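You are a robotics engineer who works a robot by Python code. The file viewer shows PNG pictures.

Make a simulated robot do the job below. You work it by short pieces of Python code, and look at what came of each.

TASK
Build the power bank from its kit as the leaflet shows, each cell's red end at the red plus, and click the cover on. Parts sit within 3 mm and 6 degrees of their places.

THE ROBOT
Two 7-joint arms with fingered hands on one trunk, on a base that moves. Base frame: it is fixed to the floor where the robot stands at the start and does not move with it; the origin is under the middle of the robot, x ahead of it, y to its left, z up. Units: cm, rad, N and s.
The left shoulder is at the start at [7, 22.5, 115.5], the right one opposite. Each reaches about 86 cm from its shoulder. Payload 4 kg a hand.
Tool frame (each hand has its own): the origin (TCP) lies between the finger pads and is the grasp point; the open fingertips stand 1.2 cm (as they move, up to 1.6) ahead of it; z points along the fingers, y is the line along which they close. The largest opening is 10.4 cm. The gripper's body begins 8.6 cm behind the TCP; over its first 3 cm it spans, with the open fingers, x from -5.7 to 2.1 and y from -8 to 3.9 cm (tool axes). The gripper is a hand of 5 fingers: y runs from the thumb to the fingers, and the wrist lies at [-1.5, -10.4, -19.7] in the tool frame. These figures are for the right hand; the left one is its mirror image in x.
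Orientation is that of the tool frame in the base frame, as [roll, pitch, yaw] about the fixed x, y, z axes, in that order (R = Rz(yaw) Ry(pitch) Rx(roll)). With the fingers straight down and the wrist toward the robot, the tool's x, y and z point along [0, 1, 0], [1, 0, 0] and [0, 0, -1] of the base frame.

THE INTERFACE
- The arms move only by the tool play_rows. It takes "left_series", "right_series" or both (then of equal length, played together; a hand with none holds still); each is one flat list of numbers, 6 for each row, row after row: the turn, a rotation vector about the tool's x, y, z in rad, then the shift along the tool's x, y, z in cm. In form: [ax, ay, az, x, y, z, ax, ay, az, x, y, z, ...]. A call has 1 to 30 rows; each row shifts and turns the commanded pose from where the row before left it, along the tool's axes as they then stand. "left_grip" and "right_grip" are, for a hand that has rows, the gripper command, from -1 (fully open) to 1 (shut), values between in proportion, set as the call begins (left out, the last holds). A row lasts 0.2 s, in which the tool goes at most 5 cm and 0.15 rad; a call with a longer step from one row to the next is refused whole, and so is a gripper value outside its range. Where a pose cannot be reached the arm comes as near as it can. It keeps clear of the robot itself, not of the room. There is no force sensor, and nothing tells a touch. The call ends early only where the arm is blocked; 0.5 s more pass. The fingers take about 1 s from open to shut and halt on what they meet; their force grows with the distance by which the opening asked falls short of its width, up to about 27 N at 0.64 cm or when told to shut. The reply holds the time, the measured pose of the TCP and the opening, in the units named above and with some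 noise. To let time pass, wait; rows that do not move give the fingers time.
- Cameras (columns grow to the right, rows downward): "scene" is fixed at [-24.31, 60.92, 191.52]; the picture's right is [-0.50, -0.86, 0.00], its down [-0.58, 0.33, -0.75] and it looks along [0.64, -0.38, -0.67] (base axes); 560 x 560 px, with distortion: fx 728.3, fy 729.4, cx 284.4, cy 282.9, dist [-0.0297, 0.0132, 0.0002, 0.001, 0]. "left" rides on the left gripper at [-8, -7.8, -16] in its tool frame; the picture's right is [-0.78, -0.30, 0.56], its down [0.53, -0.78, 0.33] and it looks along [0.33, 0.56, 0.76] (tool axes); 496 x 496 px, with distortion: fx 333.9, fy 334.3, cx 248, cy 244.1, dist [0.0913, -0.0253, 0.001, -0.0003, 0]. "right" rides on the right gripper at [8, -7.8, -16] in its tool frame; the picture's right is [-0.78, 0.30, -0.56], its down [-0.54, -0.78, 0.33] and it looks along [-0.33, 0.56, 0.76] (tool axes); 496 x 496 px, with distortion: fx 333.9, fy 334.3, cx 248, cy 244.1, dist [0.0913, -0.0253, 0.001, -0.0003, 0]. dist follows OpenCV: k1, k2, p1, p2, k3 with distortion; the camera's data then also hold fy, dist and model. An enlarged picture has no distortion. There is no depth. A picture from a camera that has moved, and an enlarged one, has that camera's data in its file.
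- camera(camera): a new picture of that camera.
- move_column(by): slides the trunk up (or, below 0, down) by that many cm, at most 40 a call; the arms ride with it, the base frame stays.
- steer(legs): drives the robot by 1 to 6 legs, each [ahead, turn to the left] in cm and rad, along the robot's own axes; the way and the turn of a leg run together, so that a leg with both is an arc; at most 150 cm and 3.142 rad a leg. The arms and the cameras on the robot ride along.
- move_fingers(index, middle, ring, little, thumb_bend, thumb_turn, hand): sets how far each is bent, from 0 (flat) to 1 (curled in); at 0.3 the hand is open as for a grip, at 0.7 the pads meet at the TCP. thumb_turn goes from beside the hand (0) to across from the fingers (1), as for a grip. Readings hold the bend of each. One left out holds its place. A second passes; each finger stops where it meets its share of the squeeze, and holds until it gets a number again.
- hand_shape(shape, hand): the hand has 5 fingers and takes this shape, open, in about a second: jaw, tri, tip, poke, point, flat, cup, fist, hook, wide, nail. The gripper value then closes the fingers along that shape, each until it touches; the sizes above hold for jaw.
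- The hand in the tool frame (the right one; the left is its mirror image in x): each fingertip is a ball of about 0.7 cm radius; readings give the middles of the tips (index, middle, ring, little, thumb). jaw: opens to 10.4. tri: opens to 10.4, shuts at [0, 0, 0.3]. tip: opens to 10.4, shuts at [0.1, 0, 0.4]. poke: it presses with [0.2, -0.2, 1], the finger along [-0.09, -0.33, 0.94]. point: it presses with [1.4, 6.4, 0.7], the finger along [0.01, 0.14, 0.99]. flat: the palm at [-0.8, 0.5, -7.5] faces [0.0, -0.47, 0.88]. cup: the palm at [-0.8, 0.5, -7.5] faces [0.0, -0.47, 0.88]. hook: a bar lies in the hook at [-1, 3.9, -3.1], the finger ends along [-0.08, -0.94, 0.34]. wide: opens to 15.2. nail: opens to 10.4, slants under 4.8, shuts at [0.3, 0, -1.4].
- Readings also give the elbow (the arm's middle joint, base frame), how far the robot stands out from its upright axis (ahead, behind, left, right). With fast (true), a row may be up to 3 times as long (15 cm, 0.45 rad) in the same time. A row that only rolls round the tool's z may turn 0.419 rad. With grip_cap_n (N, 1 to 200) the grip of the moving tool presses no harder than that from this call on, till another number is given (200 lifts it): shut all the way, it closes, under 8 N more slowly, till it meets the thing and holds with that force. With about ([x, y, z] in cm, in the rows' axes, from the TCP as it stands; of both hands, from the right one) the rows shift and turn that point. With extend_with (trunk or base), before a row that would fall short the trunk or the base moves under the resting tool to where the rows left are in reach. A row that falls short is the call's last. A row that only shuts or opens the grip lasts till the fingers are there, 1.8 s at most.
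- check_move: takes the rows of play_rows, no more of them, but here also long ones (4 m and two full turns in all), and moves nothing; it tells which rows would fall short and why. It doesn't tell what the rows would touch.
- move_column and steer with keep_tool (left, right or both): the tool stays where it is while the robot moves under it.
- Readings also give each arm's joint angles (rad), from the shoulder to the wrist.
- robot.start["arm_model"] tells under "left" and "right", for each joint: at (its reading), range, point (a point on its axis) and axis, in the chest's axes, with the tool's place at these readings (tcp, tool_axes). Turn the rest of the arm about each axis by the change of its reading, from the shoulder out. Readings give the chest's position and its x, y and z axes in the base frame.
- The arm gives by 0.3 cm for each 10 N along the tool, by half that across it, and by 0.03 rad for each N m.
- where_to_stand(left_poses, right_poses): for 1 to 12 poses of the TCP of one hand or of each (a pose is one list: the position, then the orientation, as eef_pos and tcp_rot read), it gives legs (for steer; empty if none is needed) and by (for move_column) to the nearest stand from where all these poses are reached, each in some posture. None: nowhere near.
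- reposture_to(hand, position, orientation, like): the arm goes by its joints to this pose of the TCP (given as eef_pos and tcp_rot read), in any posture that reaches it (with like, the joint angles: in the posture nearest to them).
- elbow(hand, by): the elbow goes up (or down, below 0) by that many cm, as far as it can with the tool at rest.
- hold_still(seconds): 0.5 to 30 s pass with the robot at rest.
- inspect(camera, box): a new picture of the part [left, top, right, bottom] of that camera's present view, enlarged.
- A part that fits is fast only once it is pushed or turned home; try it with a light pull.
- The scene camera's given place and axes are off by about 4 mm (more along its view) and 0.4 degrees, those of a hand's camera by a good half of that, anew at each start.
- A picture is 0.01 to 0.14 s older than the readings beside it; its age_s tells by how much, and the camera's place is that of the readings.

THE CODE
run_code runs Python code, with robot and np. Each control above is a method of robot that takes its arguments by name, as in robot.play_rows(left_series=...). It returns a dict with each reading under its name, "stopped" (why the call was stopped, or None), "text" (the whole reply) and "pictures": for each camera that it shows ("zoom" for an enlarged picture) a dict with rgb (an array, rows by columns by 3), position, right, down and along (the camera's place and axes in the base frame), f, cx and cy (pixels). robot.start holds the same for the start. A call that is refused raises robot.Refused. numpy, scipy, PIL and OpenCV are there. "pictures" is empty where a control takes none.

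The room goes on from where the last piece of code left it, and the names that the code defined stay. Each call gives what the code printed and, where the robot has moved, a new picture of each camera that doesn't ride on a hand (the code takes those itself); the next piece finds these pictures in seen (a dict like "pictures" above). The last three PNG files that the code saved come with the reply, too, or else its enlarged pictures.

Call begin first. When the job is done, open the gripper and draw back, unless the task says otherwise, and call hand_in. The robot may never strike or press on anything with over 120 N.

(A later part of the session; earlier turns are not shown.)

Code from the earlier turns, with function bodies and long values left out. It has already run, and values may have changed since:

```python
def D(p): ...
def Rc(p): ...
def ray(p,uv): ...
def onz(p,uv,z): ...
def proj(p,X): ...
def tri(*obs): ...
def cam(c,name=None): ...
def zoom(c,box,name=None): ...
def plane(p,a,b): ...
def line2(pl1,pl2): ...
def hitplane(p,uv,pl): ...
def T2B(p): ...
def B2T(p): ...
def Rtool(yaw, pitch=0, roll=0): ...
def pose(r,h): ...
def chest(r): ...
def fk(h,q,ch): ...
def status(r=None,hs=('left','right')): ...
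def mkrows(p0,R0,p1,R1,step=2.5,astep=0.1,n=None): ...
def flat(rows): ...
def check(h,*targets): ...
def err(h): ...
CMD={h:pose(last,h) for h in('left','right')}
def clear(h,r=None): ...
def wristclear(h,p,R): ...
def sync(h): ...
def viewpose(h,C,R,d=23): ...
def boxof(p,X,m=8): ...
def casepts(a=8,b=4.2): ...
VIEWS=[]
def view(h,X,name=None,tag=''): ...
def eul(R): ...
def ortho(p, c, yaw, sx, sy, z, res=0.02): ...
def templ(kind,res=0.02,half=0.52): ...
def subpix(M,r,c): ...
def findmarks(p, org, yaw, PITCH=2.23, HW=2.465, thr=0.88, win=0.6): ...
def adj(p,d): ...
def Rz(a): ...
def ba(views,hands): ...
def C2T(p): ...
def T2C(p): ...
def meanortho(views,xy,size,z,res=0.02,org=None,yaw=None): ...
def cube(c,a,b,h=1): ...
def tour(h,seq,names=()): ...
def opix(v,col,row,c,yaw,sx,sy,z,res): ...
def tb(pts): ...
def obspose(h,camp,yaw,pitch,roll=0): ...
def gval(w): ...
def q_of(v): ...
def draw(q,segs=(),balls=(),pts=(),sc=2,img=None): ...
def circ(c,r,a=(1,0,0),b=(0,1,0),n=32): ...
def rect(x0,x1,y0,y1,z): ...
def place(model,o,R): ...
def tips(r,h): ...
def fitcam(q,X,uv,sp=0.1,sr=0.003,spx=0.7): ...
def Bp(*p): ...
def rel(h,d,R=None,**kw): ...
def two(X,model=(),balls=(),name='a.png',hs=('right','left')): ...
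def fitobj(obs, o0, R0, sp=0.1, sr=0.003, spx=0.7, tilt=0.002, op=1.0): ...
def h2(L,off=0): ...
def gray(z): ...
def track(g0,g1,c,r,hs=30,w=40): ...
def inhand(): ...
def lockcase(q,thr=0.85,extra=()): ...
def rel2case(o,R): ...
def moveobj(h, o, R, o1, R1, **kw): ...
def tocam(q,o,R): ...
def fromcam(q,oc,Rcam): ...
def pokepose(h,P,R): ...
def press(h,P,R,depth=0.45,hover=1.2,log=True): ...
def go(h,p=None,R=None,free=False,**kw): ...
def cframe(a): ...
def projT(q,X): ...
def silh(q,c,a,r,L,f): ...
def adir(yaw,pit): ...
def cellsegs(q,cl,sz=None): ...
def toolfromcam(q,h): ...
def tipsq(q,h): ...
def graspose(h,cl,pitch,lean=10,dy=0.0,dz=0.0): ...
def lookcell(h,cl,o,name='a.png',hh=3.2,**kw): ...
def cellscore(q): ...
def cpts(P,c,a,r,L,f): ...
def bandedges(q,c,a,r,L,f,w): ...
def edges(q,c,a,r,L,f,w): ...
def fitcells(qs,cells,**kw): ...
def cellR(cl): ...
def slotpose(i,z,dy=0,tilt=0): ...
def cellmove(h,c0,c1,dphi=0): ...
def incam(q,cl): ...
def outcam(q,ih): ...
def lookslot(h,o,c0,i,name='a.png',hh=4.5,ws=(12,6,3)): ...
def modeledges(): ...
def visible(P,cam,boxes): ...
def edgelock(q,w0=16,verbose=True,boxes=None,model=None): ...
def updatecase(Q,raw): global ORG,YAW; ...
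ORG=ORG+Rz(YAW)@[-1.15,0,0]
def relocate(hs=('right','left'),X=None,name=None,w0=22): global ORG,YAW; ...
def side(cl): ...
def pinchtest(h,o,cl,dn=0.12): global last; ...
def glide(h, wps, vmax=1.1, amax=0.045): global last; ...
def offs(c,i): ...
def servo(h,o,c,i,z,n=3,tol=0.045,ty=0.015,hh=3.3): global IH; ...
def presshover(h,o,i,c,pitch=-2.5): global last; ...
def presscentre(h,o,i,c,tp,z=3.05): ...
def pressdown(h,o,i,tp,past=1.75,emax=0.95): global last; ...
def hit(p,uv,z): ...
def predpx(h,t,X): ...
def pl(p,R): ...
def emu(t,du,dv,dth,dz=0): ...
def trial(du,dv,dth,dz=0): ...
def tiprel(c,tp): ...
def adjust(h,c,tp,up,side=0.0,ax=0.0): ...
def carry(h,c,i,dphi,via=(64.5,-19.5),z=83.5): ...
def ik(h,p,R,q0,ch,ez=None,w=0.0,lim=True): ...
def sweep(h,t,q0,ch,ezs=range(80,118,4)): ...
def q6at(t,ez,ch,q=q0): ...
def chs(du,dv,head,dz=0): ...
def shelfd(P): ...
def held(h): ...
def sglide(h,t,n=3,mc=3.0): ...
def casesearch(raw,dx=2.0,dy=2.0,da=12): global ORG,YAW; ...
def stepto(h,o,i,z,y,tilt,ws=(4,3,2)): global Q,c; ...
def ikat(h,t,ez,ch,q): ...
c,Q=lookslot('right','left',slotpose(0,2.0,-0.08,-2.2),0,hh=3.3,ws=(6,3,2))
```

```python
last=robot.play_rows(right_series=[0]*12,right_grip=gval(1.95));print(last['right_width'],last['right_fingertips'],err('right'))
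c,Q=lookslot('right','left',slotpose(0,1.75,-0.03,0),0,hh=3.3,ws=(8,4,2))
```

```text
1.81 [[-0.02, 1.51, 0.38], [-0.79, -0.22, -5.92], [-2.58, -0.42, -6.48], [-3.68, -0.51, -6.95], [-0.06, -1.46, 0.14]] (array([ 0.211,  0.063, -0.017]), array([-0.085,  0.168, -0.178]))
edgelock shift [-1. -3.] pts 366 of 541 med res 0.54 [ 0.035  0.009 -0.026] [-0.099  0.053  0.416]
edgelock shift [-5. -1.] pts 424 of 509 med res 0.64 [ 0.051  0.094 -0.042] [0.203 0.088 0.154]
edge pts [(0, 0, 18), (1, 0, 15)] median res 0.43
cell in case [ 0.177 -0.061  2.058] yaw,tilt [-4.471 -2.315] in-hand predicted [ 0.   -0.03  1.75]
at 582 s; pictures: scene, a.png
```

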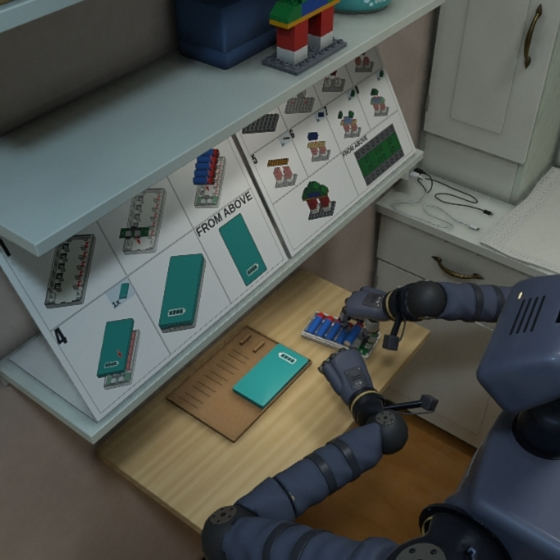

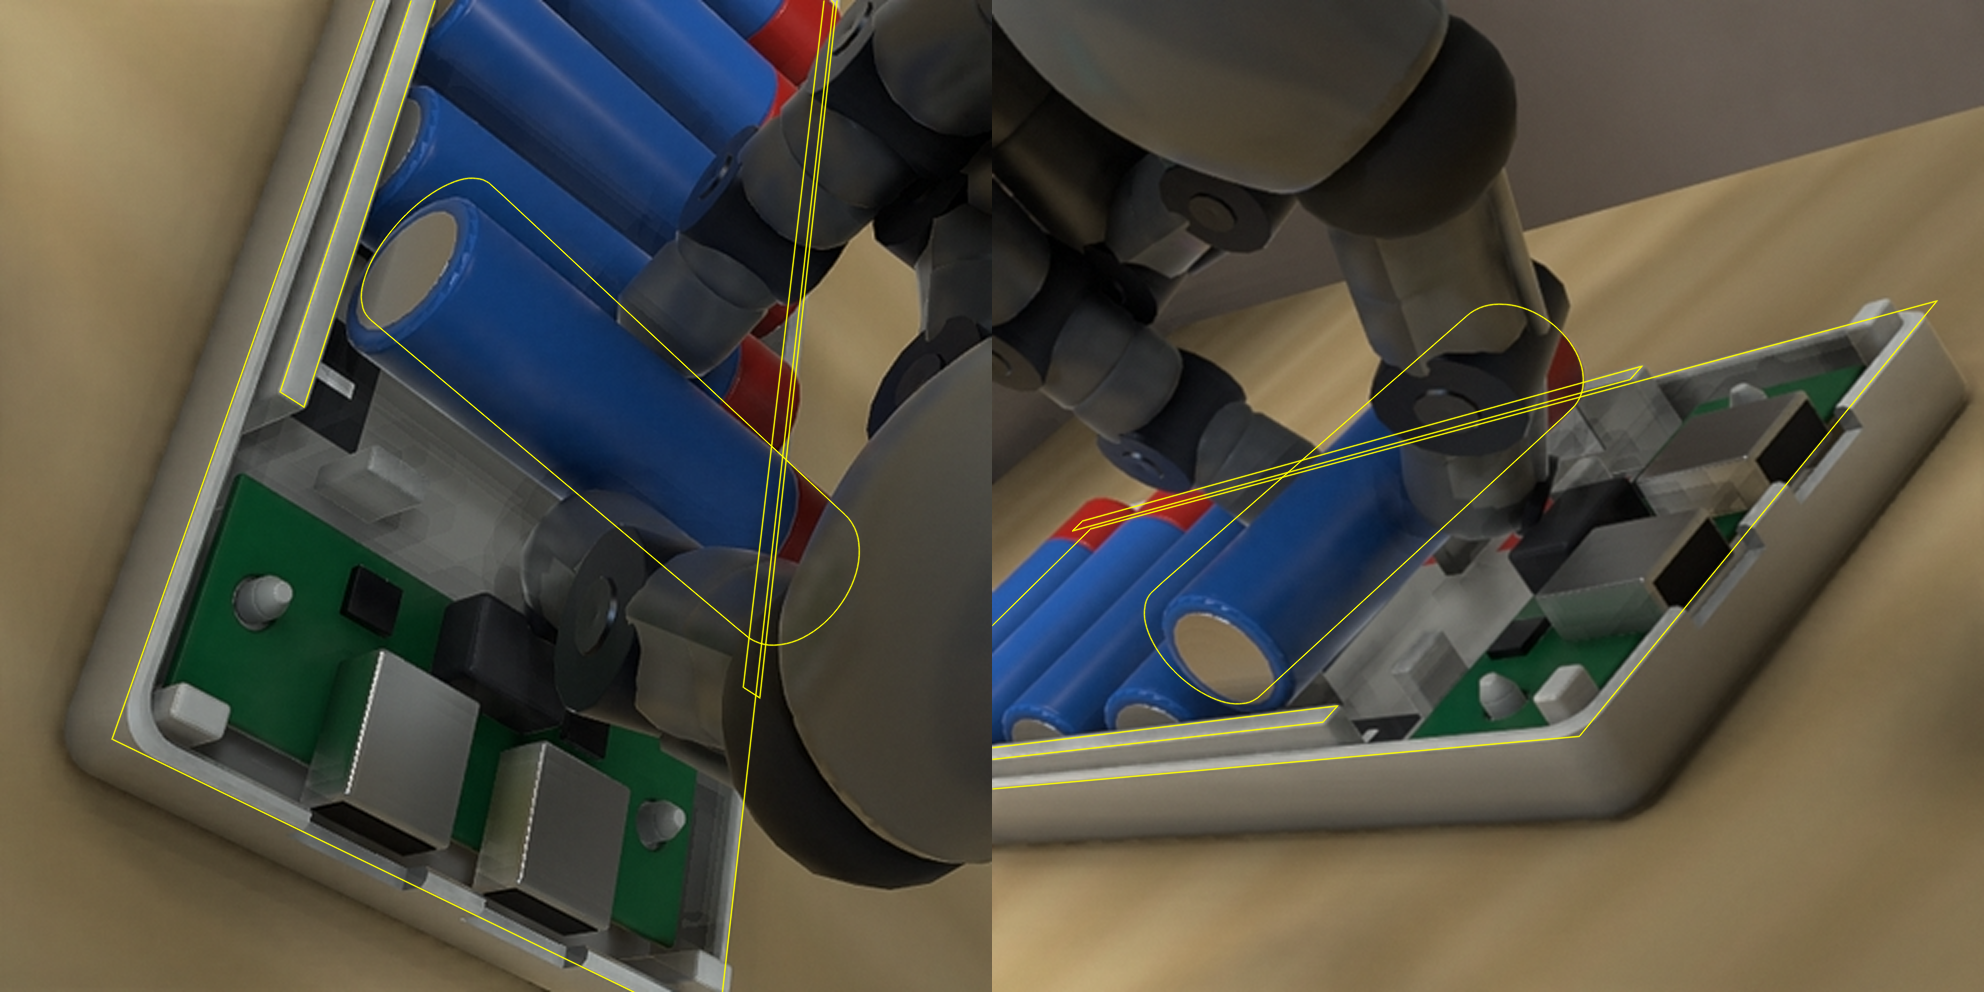

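```python
last=robot.play_rows(right_series=[0]*12,right_grip=gval(2.35));print(last['right_width'],last['right_fingertips'],err('right'))
c,Q=lookslot('right','left',slotpose(0,1.65,-0.02,0),0,hh=3.3,ws=(6,3,2))
```

```text
2.45 [[-0.03, 1.68, 0.37], [-0.79, -0.22, -5.92], [-2.58, -0.42, -6.48], [-3.68, -0.51, -6.95], [-0.1, -2.0, 0.35]] (array([0.17 , 0.015, 0.033]), array([-0.035,  0.231, -0.189]))
edgelock shift [ 2. 13.] pts 304 of 541 med res 0.59 [-0.074 -0.15   0.002] [0.268 0.327 0.628]
edgelock shift [16. -4.] pts 362 of 509 med res 0.61 [-0.483  0.273 -0.053] [ 0.35   0.122 -0.032]
edge pts [(0, 0, 20), (1, 0, 12)] median res 0.56
cell in case [-0.408  0.413  2.112] yaw,tilt [ 2.405 -1.373] in-hand predicted [-0.   -0.02  1.65]
at 583 s; pictures: scene, a.png
```

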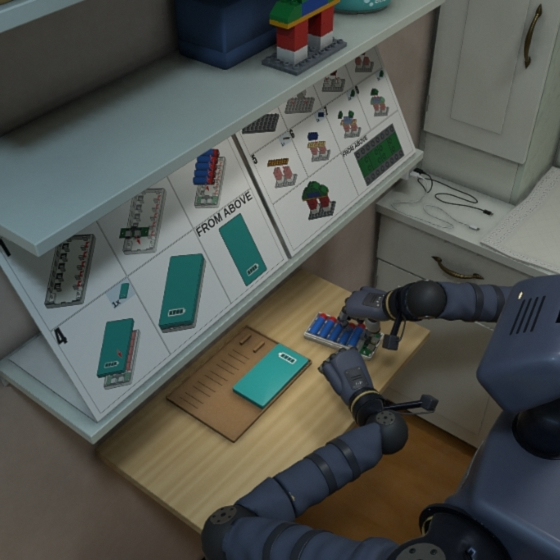

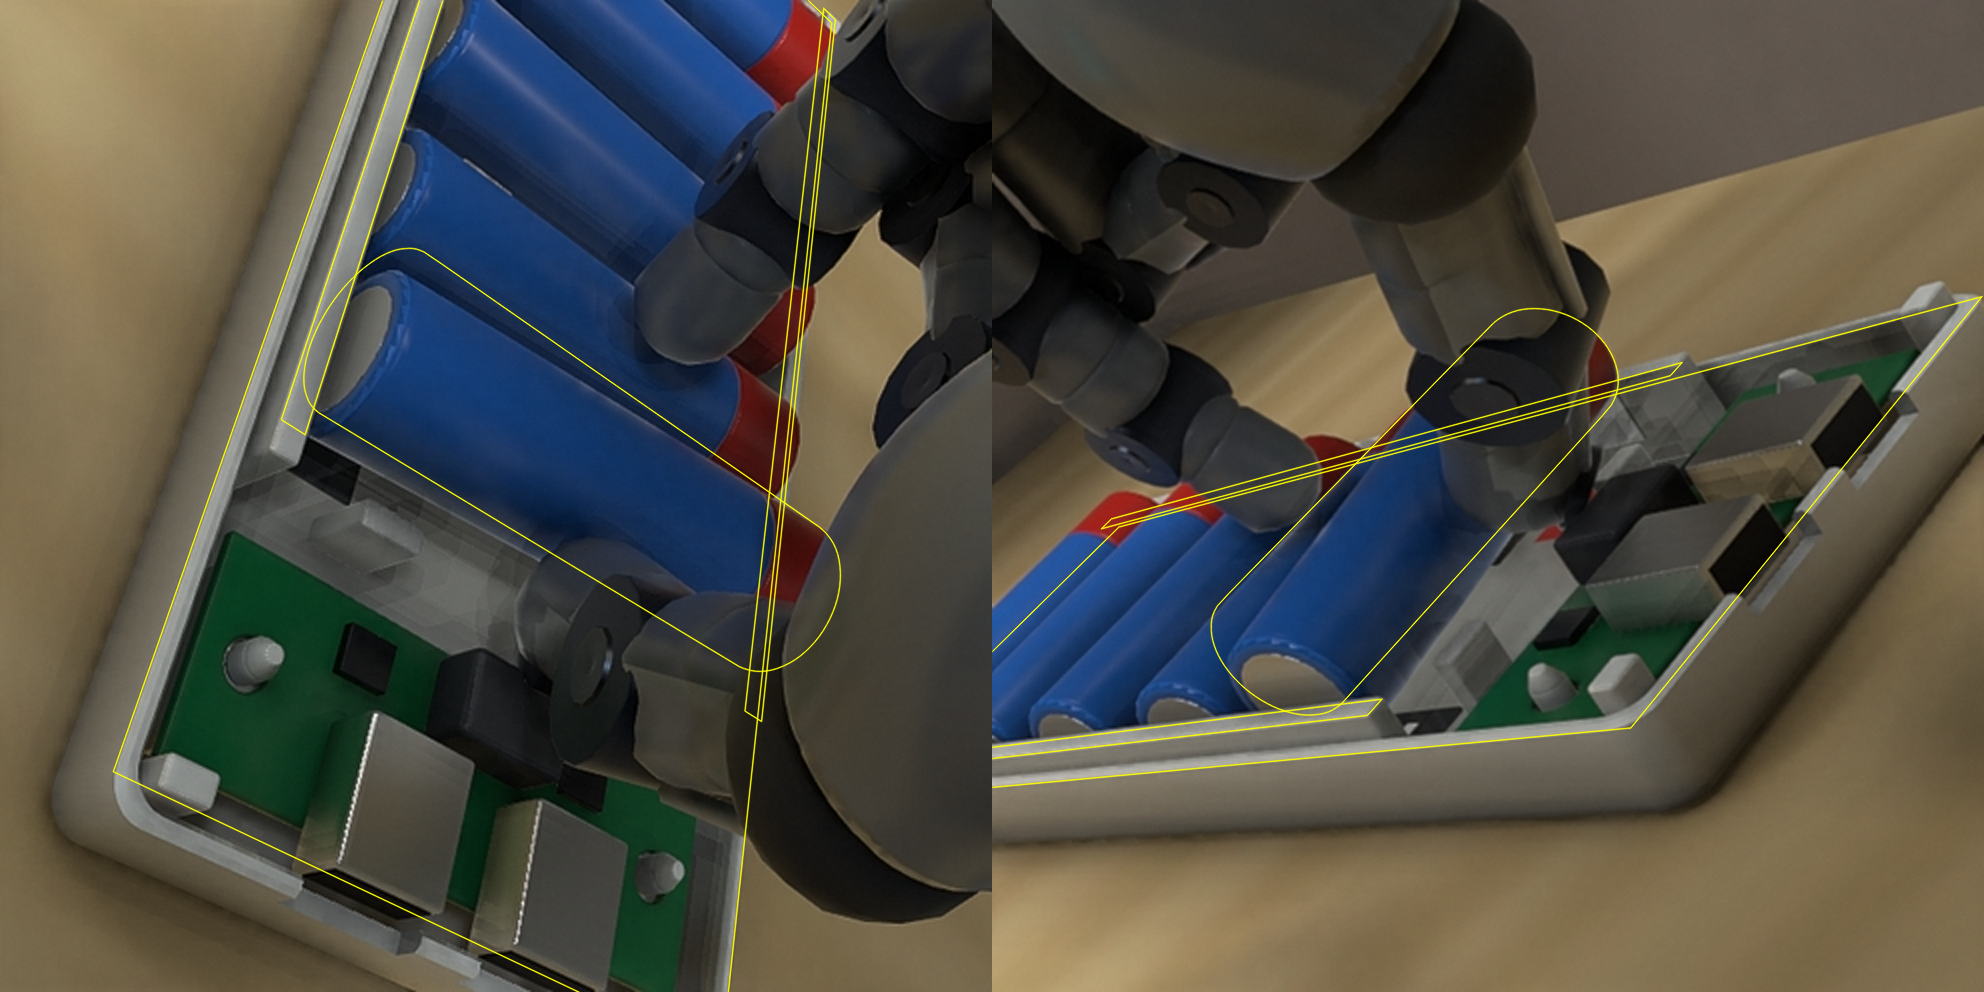

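```python
rel('right',[0,0,2.4],step=0.4)
X=[C2T([x,y,z]) for x in(-10,6) for y in(-4.4,4.4) for z in(0,1.5)];raw=[]
for h in('right','left'): view(h,X,None,'x');raw.append(q_of(VIEWS[-1]))
o_,y_=casesearch(raw,1.2,0.9,4.5);ORG[:2]=o_[:2];YAW=y_
Q=relocate(w0=10);print(ORG,np.degrees(YAW))
c,Q=lookslot('right','left',slotpose(0,1.6),0,hh=3.3,ws=(8,4,2))
```

```text
view 0 [([-0.6, -0.15, 0.0], 0.215), ([-0.6, -0.15, 1.5], 0.2), ([-0.6, 0.0, 1.5], 0.193)]
view 1 [([-0.4, -0.15, 0.0], 0.211), ([-0.6, -0.15, 0.0], 0.202), ([-0.2, -0.15, 0.0], 0.201)]
joint (np.float64(-0.6000000000000001), np.float64(-0.1499999999999999), np.float64(0.0))
case from views [[ 58.544 -27.73   80.252]
 [ 58.581 -27.704  80.329]] [10.588 10.33 ]
edgelock shift [-1.  1.] pts 474 of 581 med res 0.51 [0.012 0.038 0.011] [0.076 0.057 0.394]
edgelock shift [-3.  0.] pts 496 of 586 med res 0.51 [0.117 0.014 0.018] [ 0.074 -0.079  0.207]
case from views [[ 58.533 -27.712  80.283]
 [ 58.549 -27.662  80.354]] [10.641 10.472]
[ 58.541 -27.687  80.293] 10.556646462880364
edgelock shift [1. 1.] pts 400 of 545 med res 0.55 [-0.002  0.002  0.015] [ 0.    -0.011  0.264]
edgelock shift [-4.  0.] pts 424 of 530 med res 0.59 [ 0.119  0.071 -0.026] [ 0.149 -0.108  0.117]
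edge pts [(0, 0, 6), (1, 0, 52)] median res 0.42
cell in case [-0.036  0.267  1.838] yaw,tilt [-0.617  1.83 ] in-hand predicted [-0.   0.   1.6]
at 585 s; pictures: scene, a.png
```

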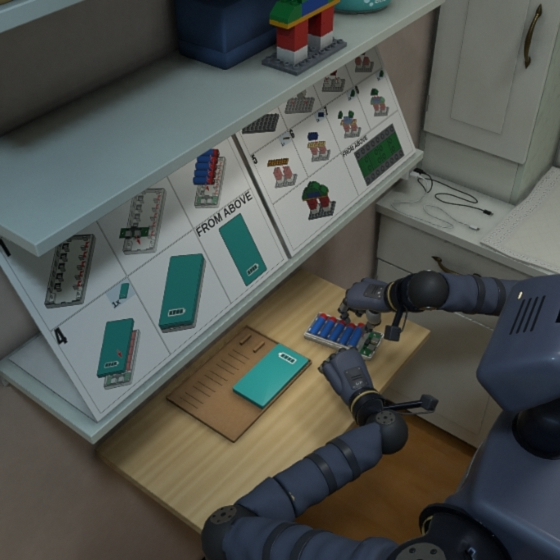

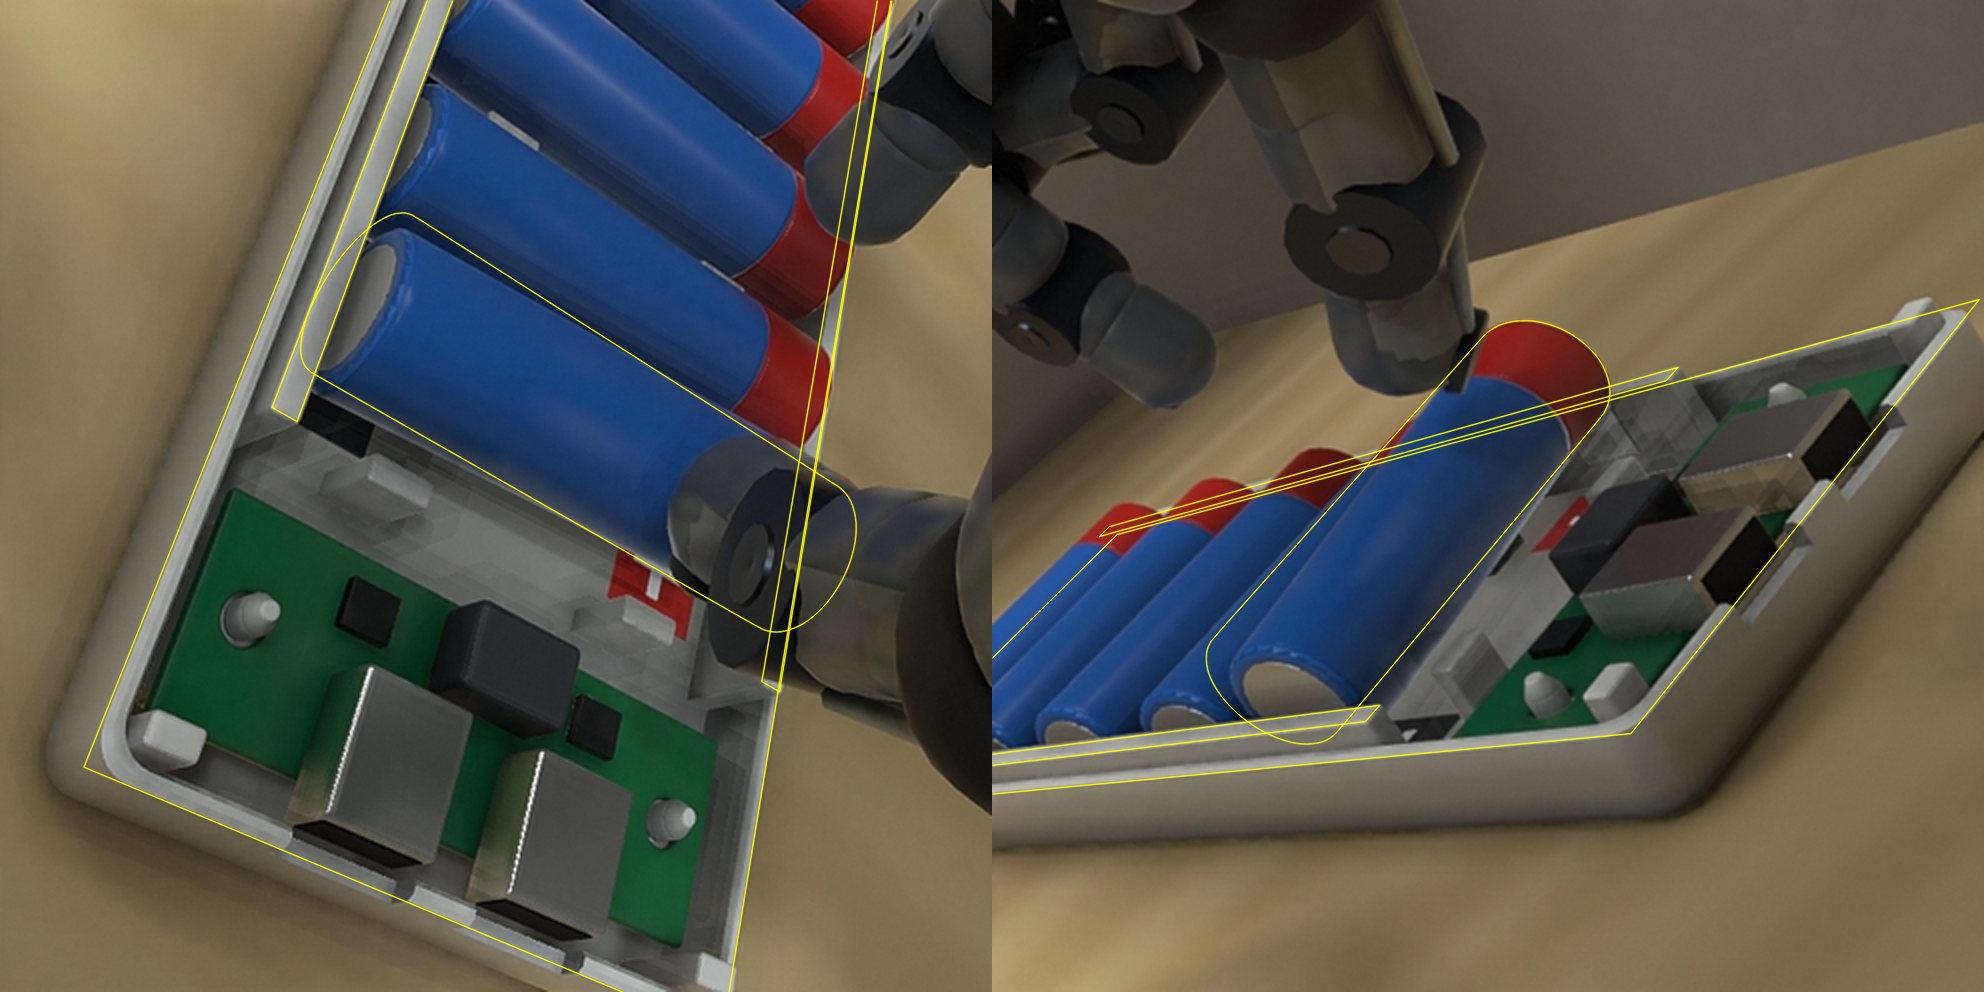

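```python
c,Q=lookslot('right','left',slotpose(0,1.78,-0.05,4.5),0,hh=3.3,ws=(5,3,2),name='b.png')
tR=obspose('right',(36,-44,92),42,-45);print(tR[0],predpx('right',tR,[C2T([-4.4,-3,1.5])]),check('right',(C2T([-4.4,-3,6.5]),CMD['right'][1]),tR).split('\n')[0])
```

```text
edgelock shift [1. 1.] pts 402 of 545 med res 0.58 [-0.005  0.004  0.016] [ 0.003 -0.007  0.261]
edgelock shift [-4.  0.] pts 429 of 530 med res 0.60 [ 0.115  0.055 -0.03 ] [ 0.126 -0.109  0.149]
edge pts [(0, 0, 10), (1, 0, 54)] median res 0.23
cell in case [ 0.179 -0.054  1.605] yaw,tilt [0.539 4.005] in-hand predicted [ 0.   -0.05  1.78]
[ 53.86  -38.684  86.202] ([[138.0, 287.0]], [24.7]) every row is in reach
at 585 s; pictures: scene, b.png
```

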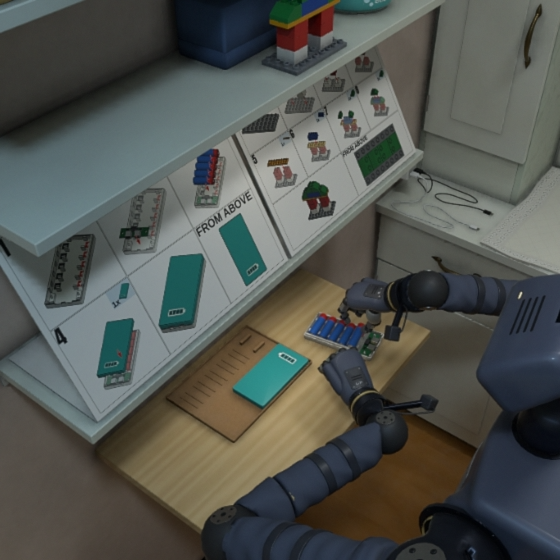

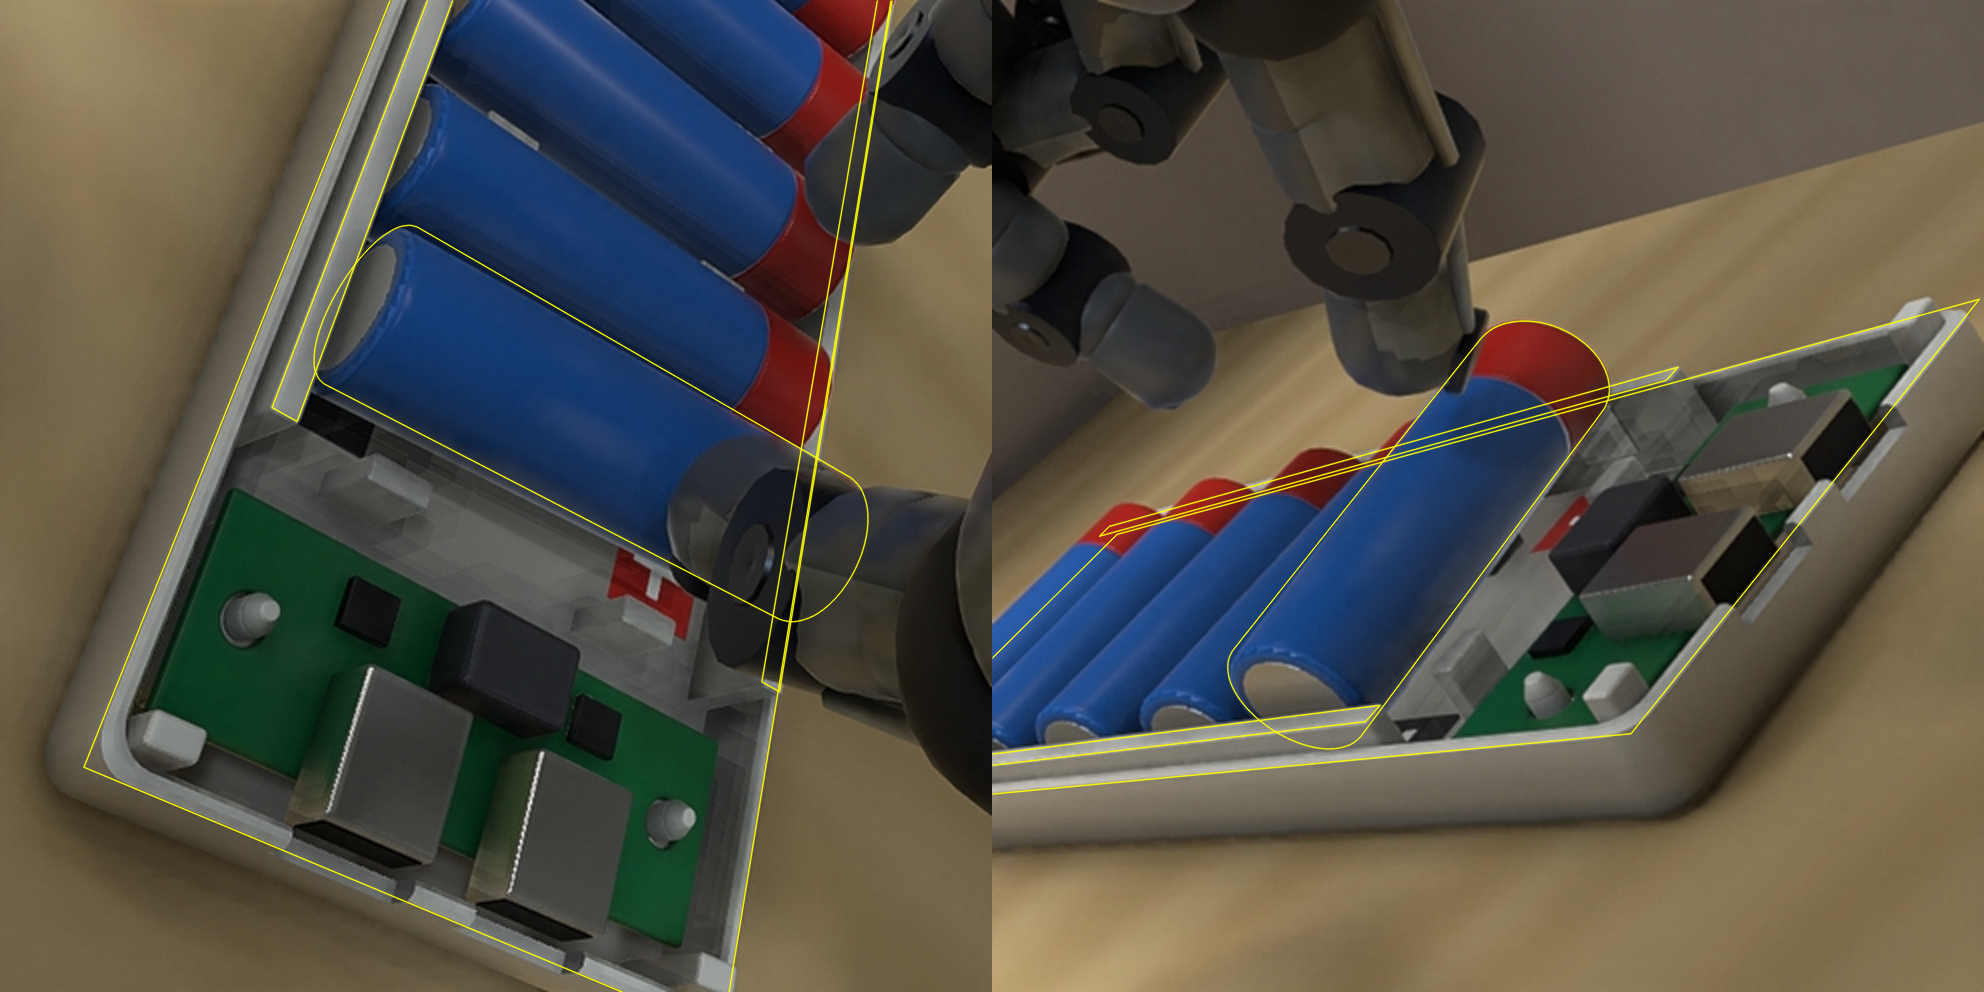

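```python
go('right',C2T([-4.4,-3,6.5]),step=1.5);go('right',*tR,step=2.0,free=True);status(hs=['right'])
c,Q=lookslot('right','left',c,0,hh=3.0,ws=(6,3,2))
```

```text
right tcp [ 54.083 -38.601  86.23 ] yaw 42.4 z [0.524, 0.473, -0.708] w 2.5 wrist [ 39.255 -54.041  92.824] elbow [ 11.919 -54.277 107.569] q [0.393, 1.607, -0.887, 1.682, 0.372, 0.709, 0.96]
base [3.61, 3.03, 0.381] chest [  4.345   1.369 107.41 ] stopped None t 588.1
edgelock shift [-1. -3.] pts 438 of 601 med res 0.40 [-0.166  0.043  0.082] [-0.071  0.311 -0.032]
edgelock shift [-3. -2.] pts 420 of 523 med res 0.70 [ 0.049  0.034 -0.025] [0.033 0.024 0.078]
edge pts [(0, 0, 53), (1, 0, 57)] median res 0.25
cell in case [0.092 0.047 1.615] yaw,tilt [0.343 5.072] in-hand predicted [ 0.179 -0.054  1.605]
at 588 s; pictures: scene, a.png
```

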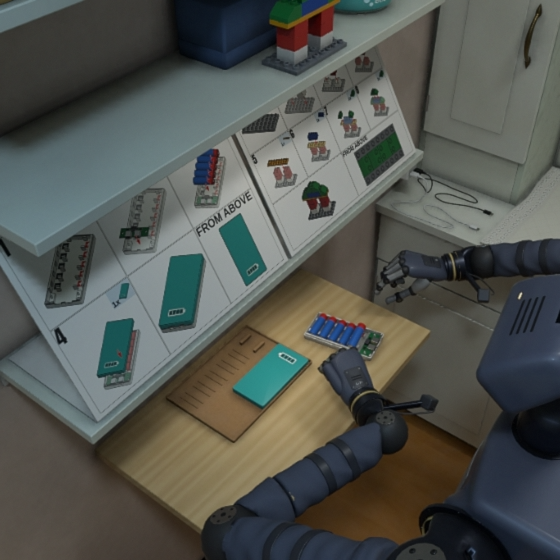

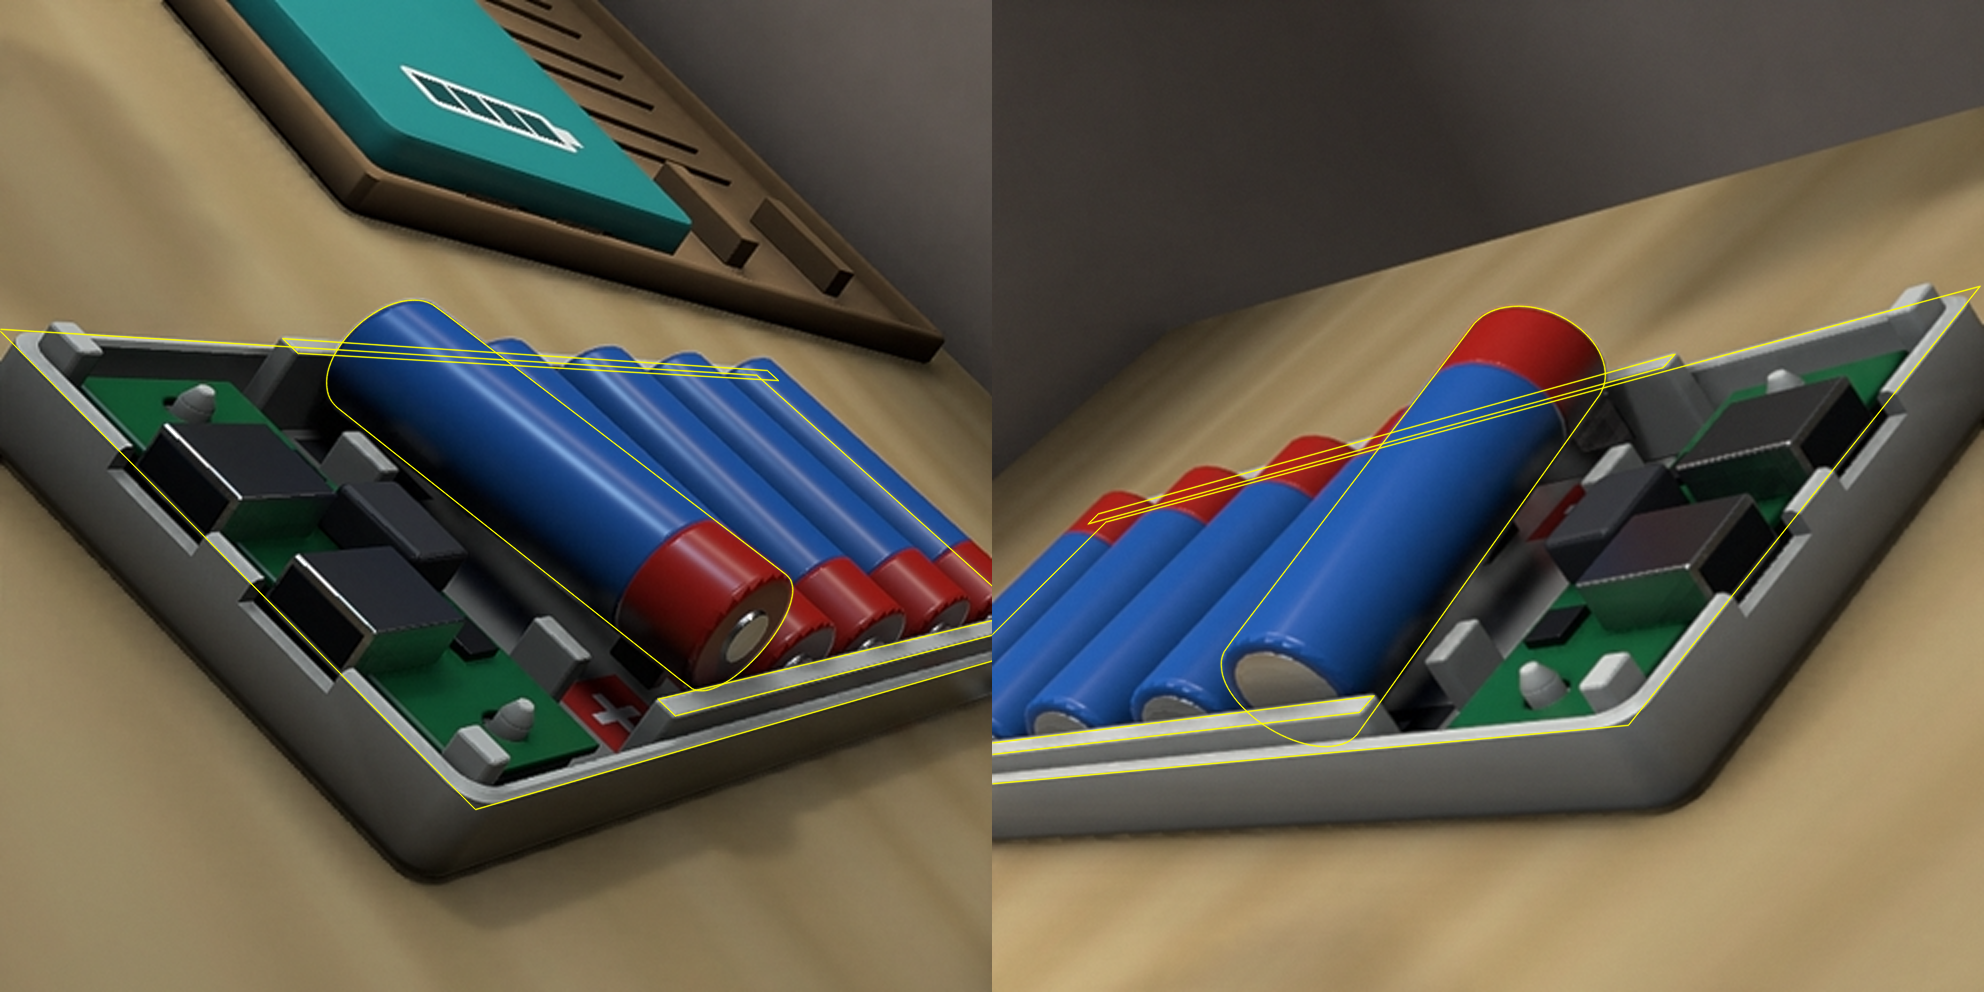

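```python
last=robot.elbow(hand='right',by=-15);status(hs=['right'])
w=(C2T([-4.4,-3,6.5]),Rtool(np.degrees(YAW)+5,-12,0));print(check('right',w,(C2T([-4.44,0,1.5]),Rtool(np.degrees(YAW),-2.5,0))).split('\n')[0])
sglide('right',w,2);status(hs=['right'])
c,Q,tp=presshover('right','left',0,c);print(clear('right'))
```

```text
right tcp [ 54.065 -38.54   86.18 ] yaw 42.3 z [0.525, 0.472, -0.708] w 2.5 wrist [ 39.361 -53.958  92.688] elbow [ 11.36  -54.281 106.125] q [1.229, 1.607, -1.677, 1.693, 0.293, 0.691, 1.031]
base [3.61, 3.03, 0.381] chest [  4.412   1.374 106.59 ] stopped None t 591.1
every row is in reach
glide right 2.5 clear 15.9 elbow [ 10.401 -54.094 107.59 ] [-0.009  0.229 -0.087] [-0.372 -0.347  0.096]
glide right 2.5 clear 11.1 elbow [ 20.488 -47.159 124.32 ] [ 0.117  0.246 -0.033] [-0.077 -0.15   0.029]
right tcp [ 54.883 -31.196  86.76 ] yaw 15.6 z [0.203, 0.055, -0.978] w 2.5 wrist [ 41.342 -36.507 103.914] elbow [ 20.582 -47.344 124.319] q [-0.405, 2.236, -0.056, 2.15, 0.3, -0.222, 1.787]
base [3.61, 3.03, 0.381] chest [  4.396   1.413 106.46 ] stopped None t 598.5
edgelock shift [5. 0.] pts 537 of 715 med res 0.72 [-0.159 -0.138  0.108] [-0.424  0.005 -0.082]
edgelock shift [-4.  2.] pts 474 of 576 med res 0.60 [ 0.079 -0.033 -0.12 ] [ 0.071 -0.097  0.164]
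edge pts [(0, 0, 6), (1, 0, 56)] median res 0.17
cell in case [ 0.128 -0.001  1.604] yaw,tilt [0.865 4.542] in-hand predicted [0.092 0.047 1.615]
tips [array([0.885, 0.218, 3.658]), array([-0.756,  0.092,  3.635])] 0.42 (array([ 0.043,  0.097, -0.193]), array([-0.113, -0.019, -0.013]))
9.3
at 602 s; pictures: scene, a.png
```

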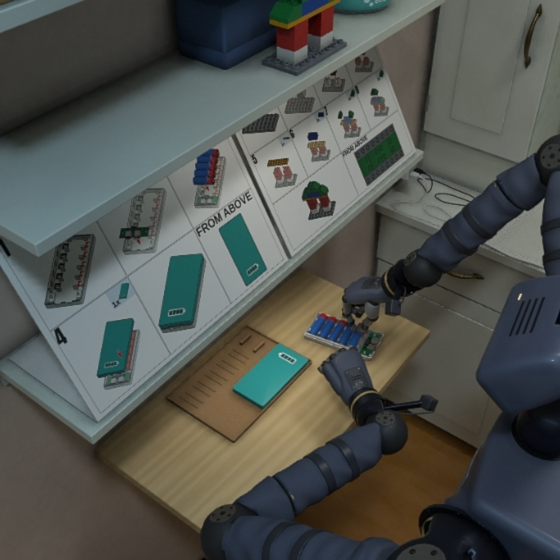

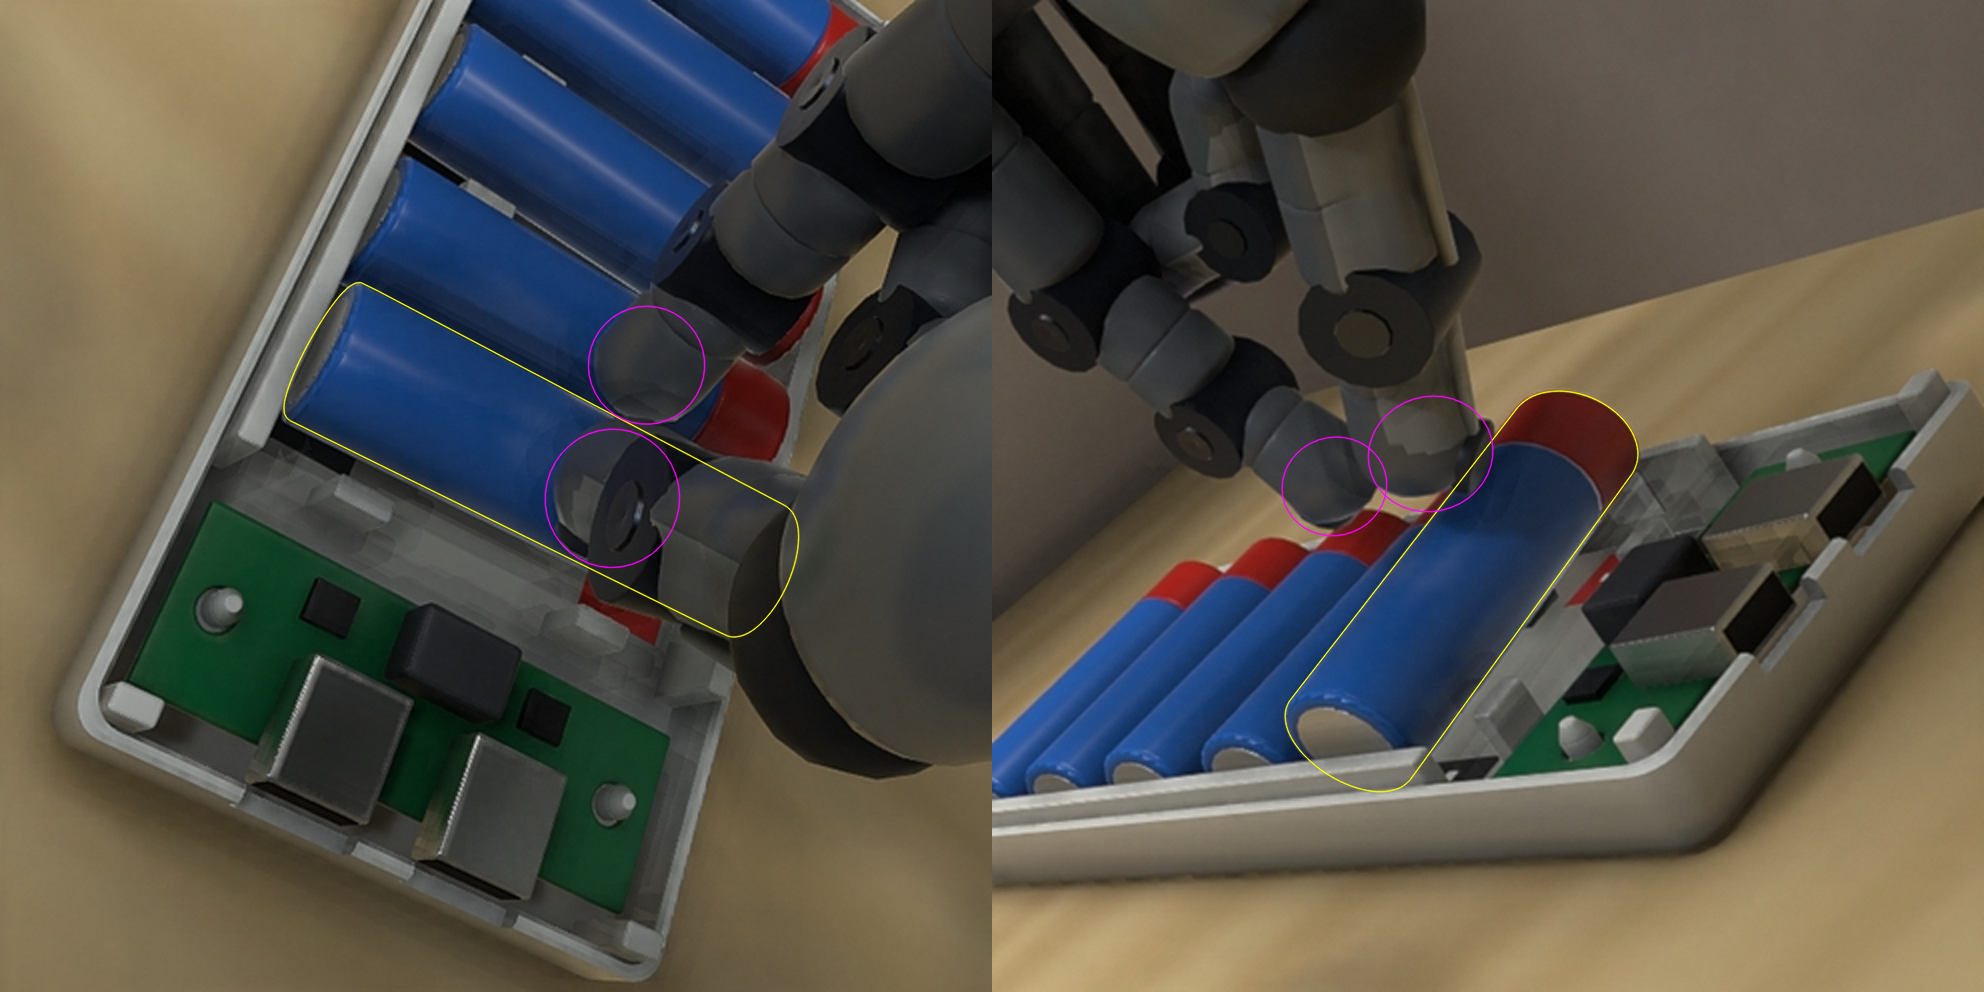

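```python
tp2=[t+[-0.08,0.3,0] for t in tp]
c,Q,tp=presscentre('right','left',0,c,tp2,z=3.2)
m=(tp[0]+tp[1])/2
if abs(m[0]-0.08)<0.2: c,Q=pressdown('right','left',0,tp,past=1.6,emax=1.0)
```

```text
edgelock shift [ 3. -1.] pts 497 of 706 med res 0.71 [-0.063  0.053  0.16 ] [-0.02  -0.027  0.103]
edgelock shift [-4.  2.] pts 451 of 560 med res 0.54 [ 0.079 -0.031 -0.085] [ 0.095 -0.054  0.147]
edge pts [(0, 0, 6), (1, 0, 43)] median res 0.24
cell in case [0.095 0.04  1.645] yaw,tilt [0.871 3.853] in-hand predicted [ 0.128 -0.001  1.604]
tips [array([ 0.871, -0.277,  3.383]), array([-0.912, -0.424,  3.403])] 0.34 (array([-0.131,  0.038, -0.077]), array([-0.057, -0.008, -0.013]))
0.25 [0.05  0.212 0.043] [-0.159 -0.086  0.101] 0.34 [0.09, 0.81, 0.41] [-0.06, -0.97, 0.31]
0.50 [ 0.043  0.117 -0.077] [-0.021  0.115  0.044] 0.34 [0.09, 0.81, 0.41] [-0.06, -0.97, 0.31]
0.75 [0.025 0.125 0.043] [-0.011  0.059  0.044] 0.34 [0.09, 0.81, 0.41] [-0.06, -0.97, 0.31]
1.00 [-0.025  0.059  0.213] [-0.124  0.038  0.044] 0.34 [0.01, 0.97, 0.5] [-0.06, -0.97, 0.31]
1.25 [0.15  0.061 0.243] [-0.148 -0.142  0.044] 0.5 [0.07, 0.8, 0.34] [-0.06, -0.97, 0.31]
1.50 [0.086 0.142 0.443] [-0.138 -0.198 -0.013] 0.57 [0.03, 0.69, 0.31] [0.04, -0.95, 0.21]
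1.75 [-0.012  0.14   0.433] [-0.194 -0.209 -0.013] 0.64 [0.03, 0.69, 0.31] [0.04, -0.95, 0.21]
1.95 [0.122 0.073 0.453] [-0.296 -0.286  0.159] 0.64 [0.03, 0.69, 0.31] [0.04, -0.95, 0.21]
2.12 [0.216 0.142 0.516] [-0.296 -0.286  0.159] 0.64 [0.03, 0.69, 0.31] [0.04, -0.95, 0.21]
edgelock shift [-8.  2.] pts 489 of 679 med res 0.74 [ 0.072 -0.034  0.105] [-0.082  0.236  0.069]
edgelock shift [-5.  2.] pts 406 of 532 med res 0.55 [ 0.064 -0.032 -0.107] [ 0.105 -0.016  0.148]
edge pts [(0, 0, 27), (1, 0, 54)] median res 0.13
cell in case [0.066 0.001 0.863] yaw,tilt [ 0.233 -0.59 ] in-hand predicted [-0.    0.    0.88]
at 610 s; pictures: scene, a.png
```

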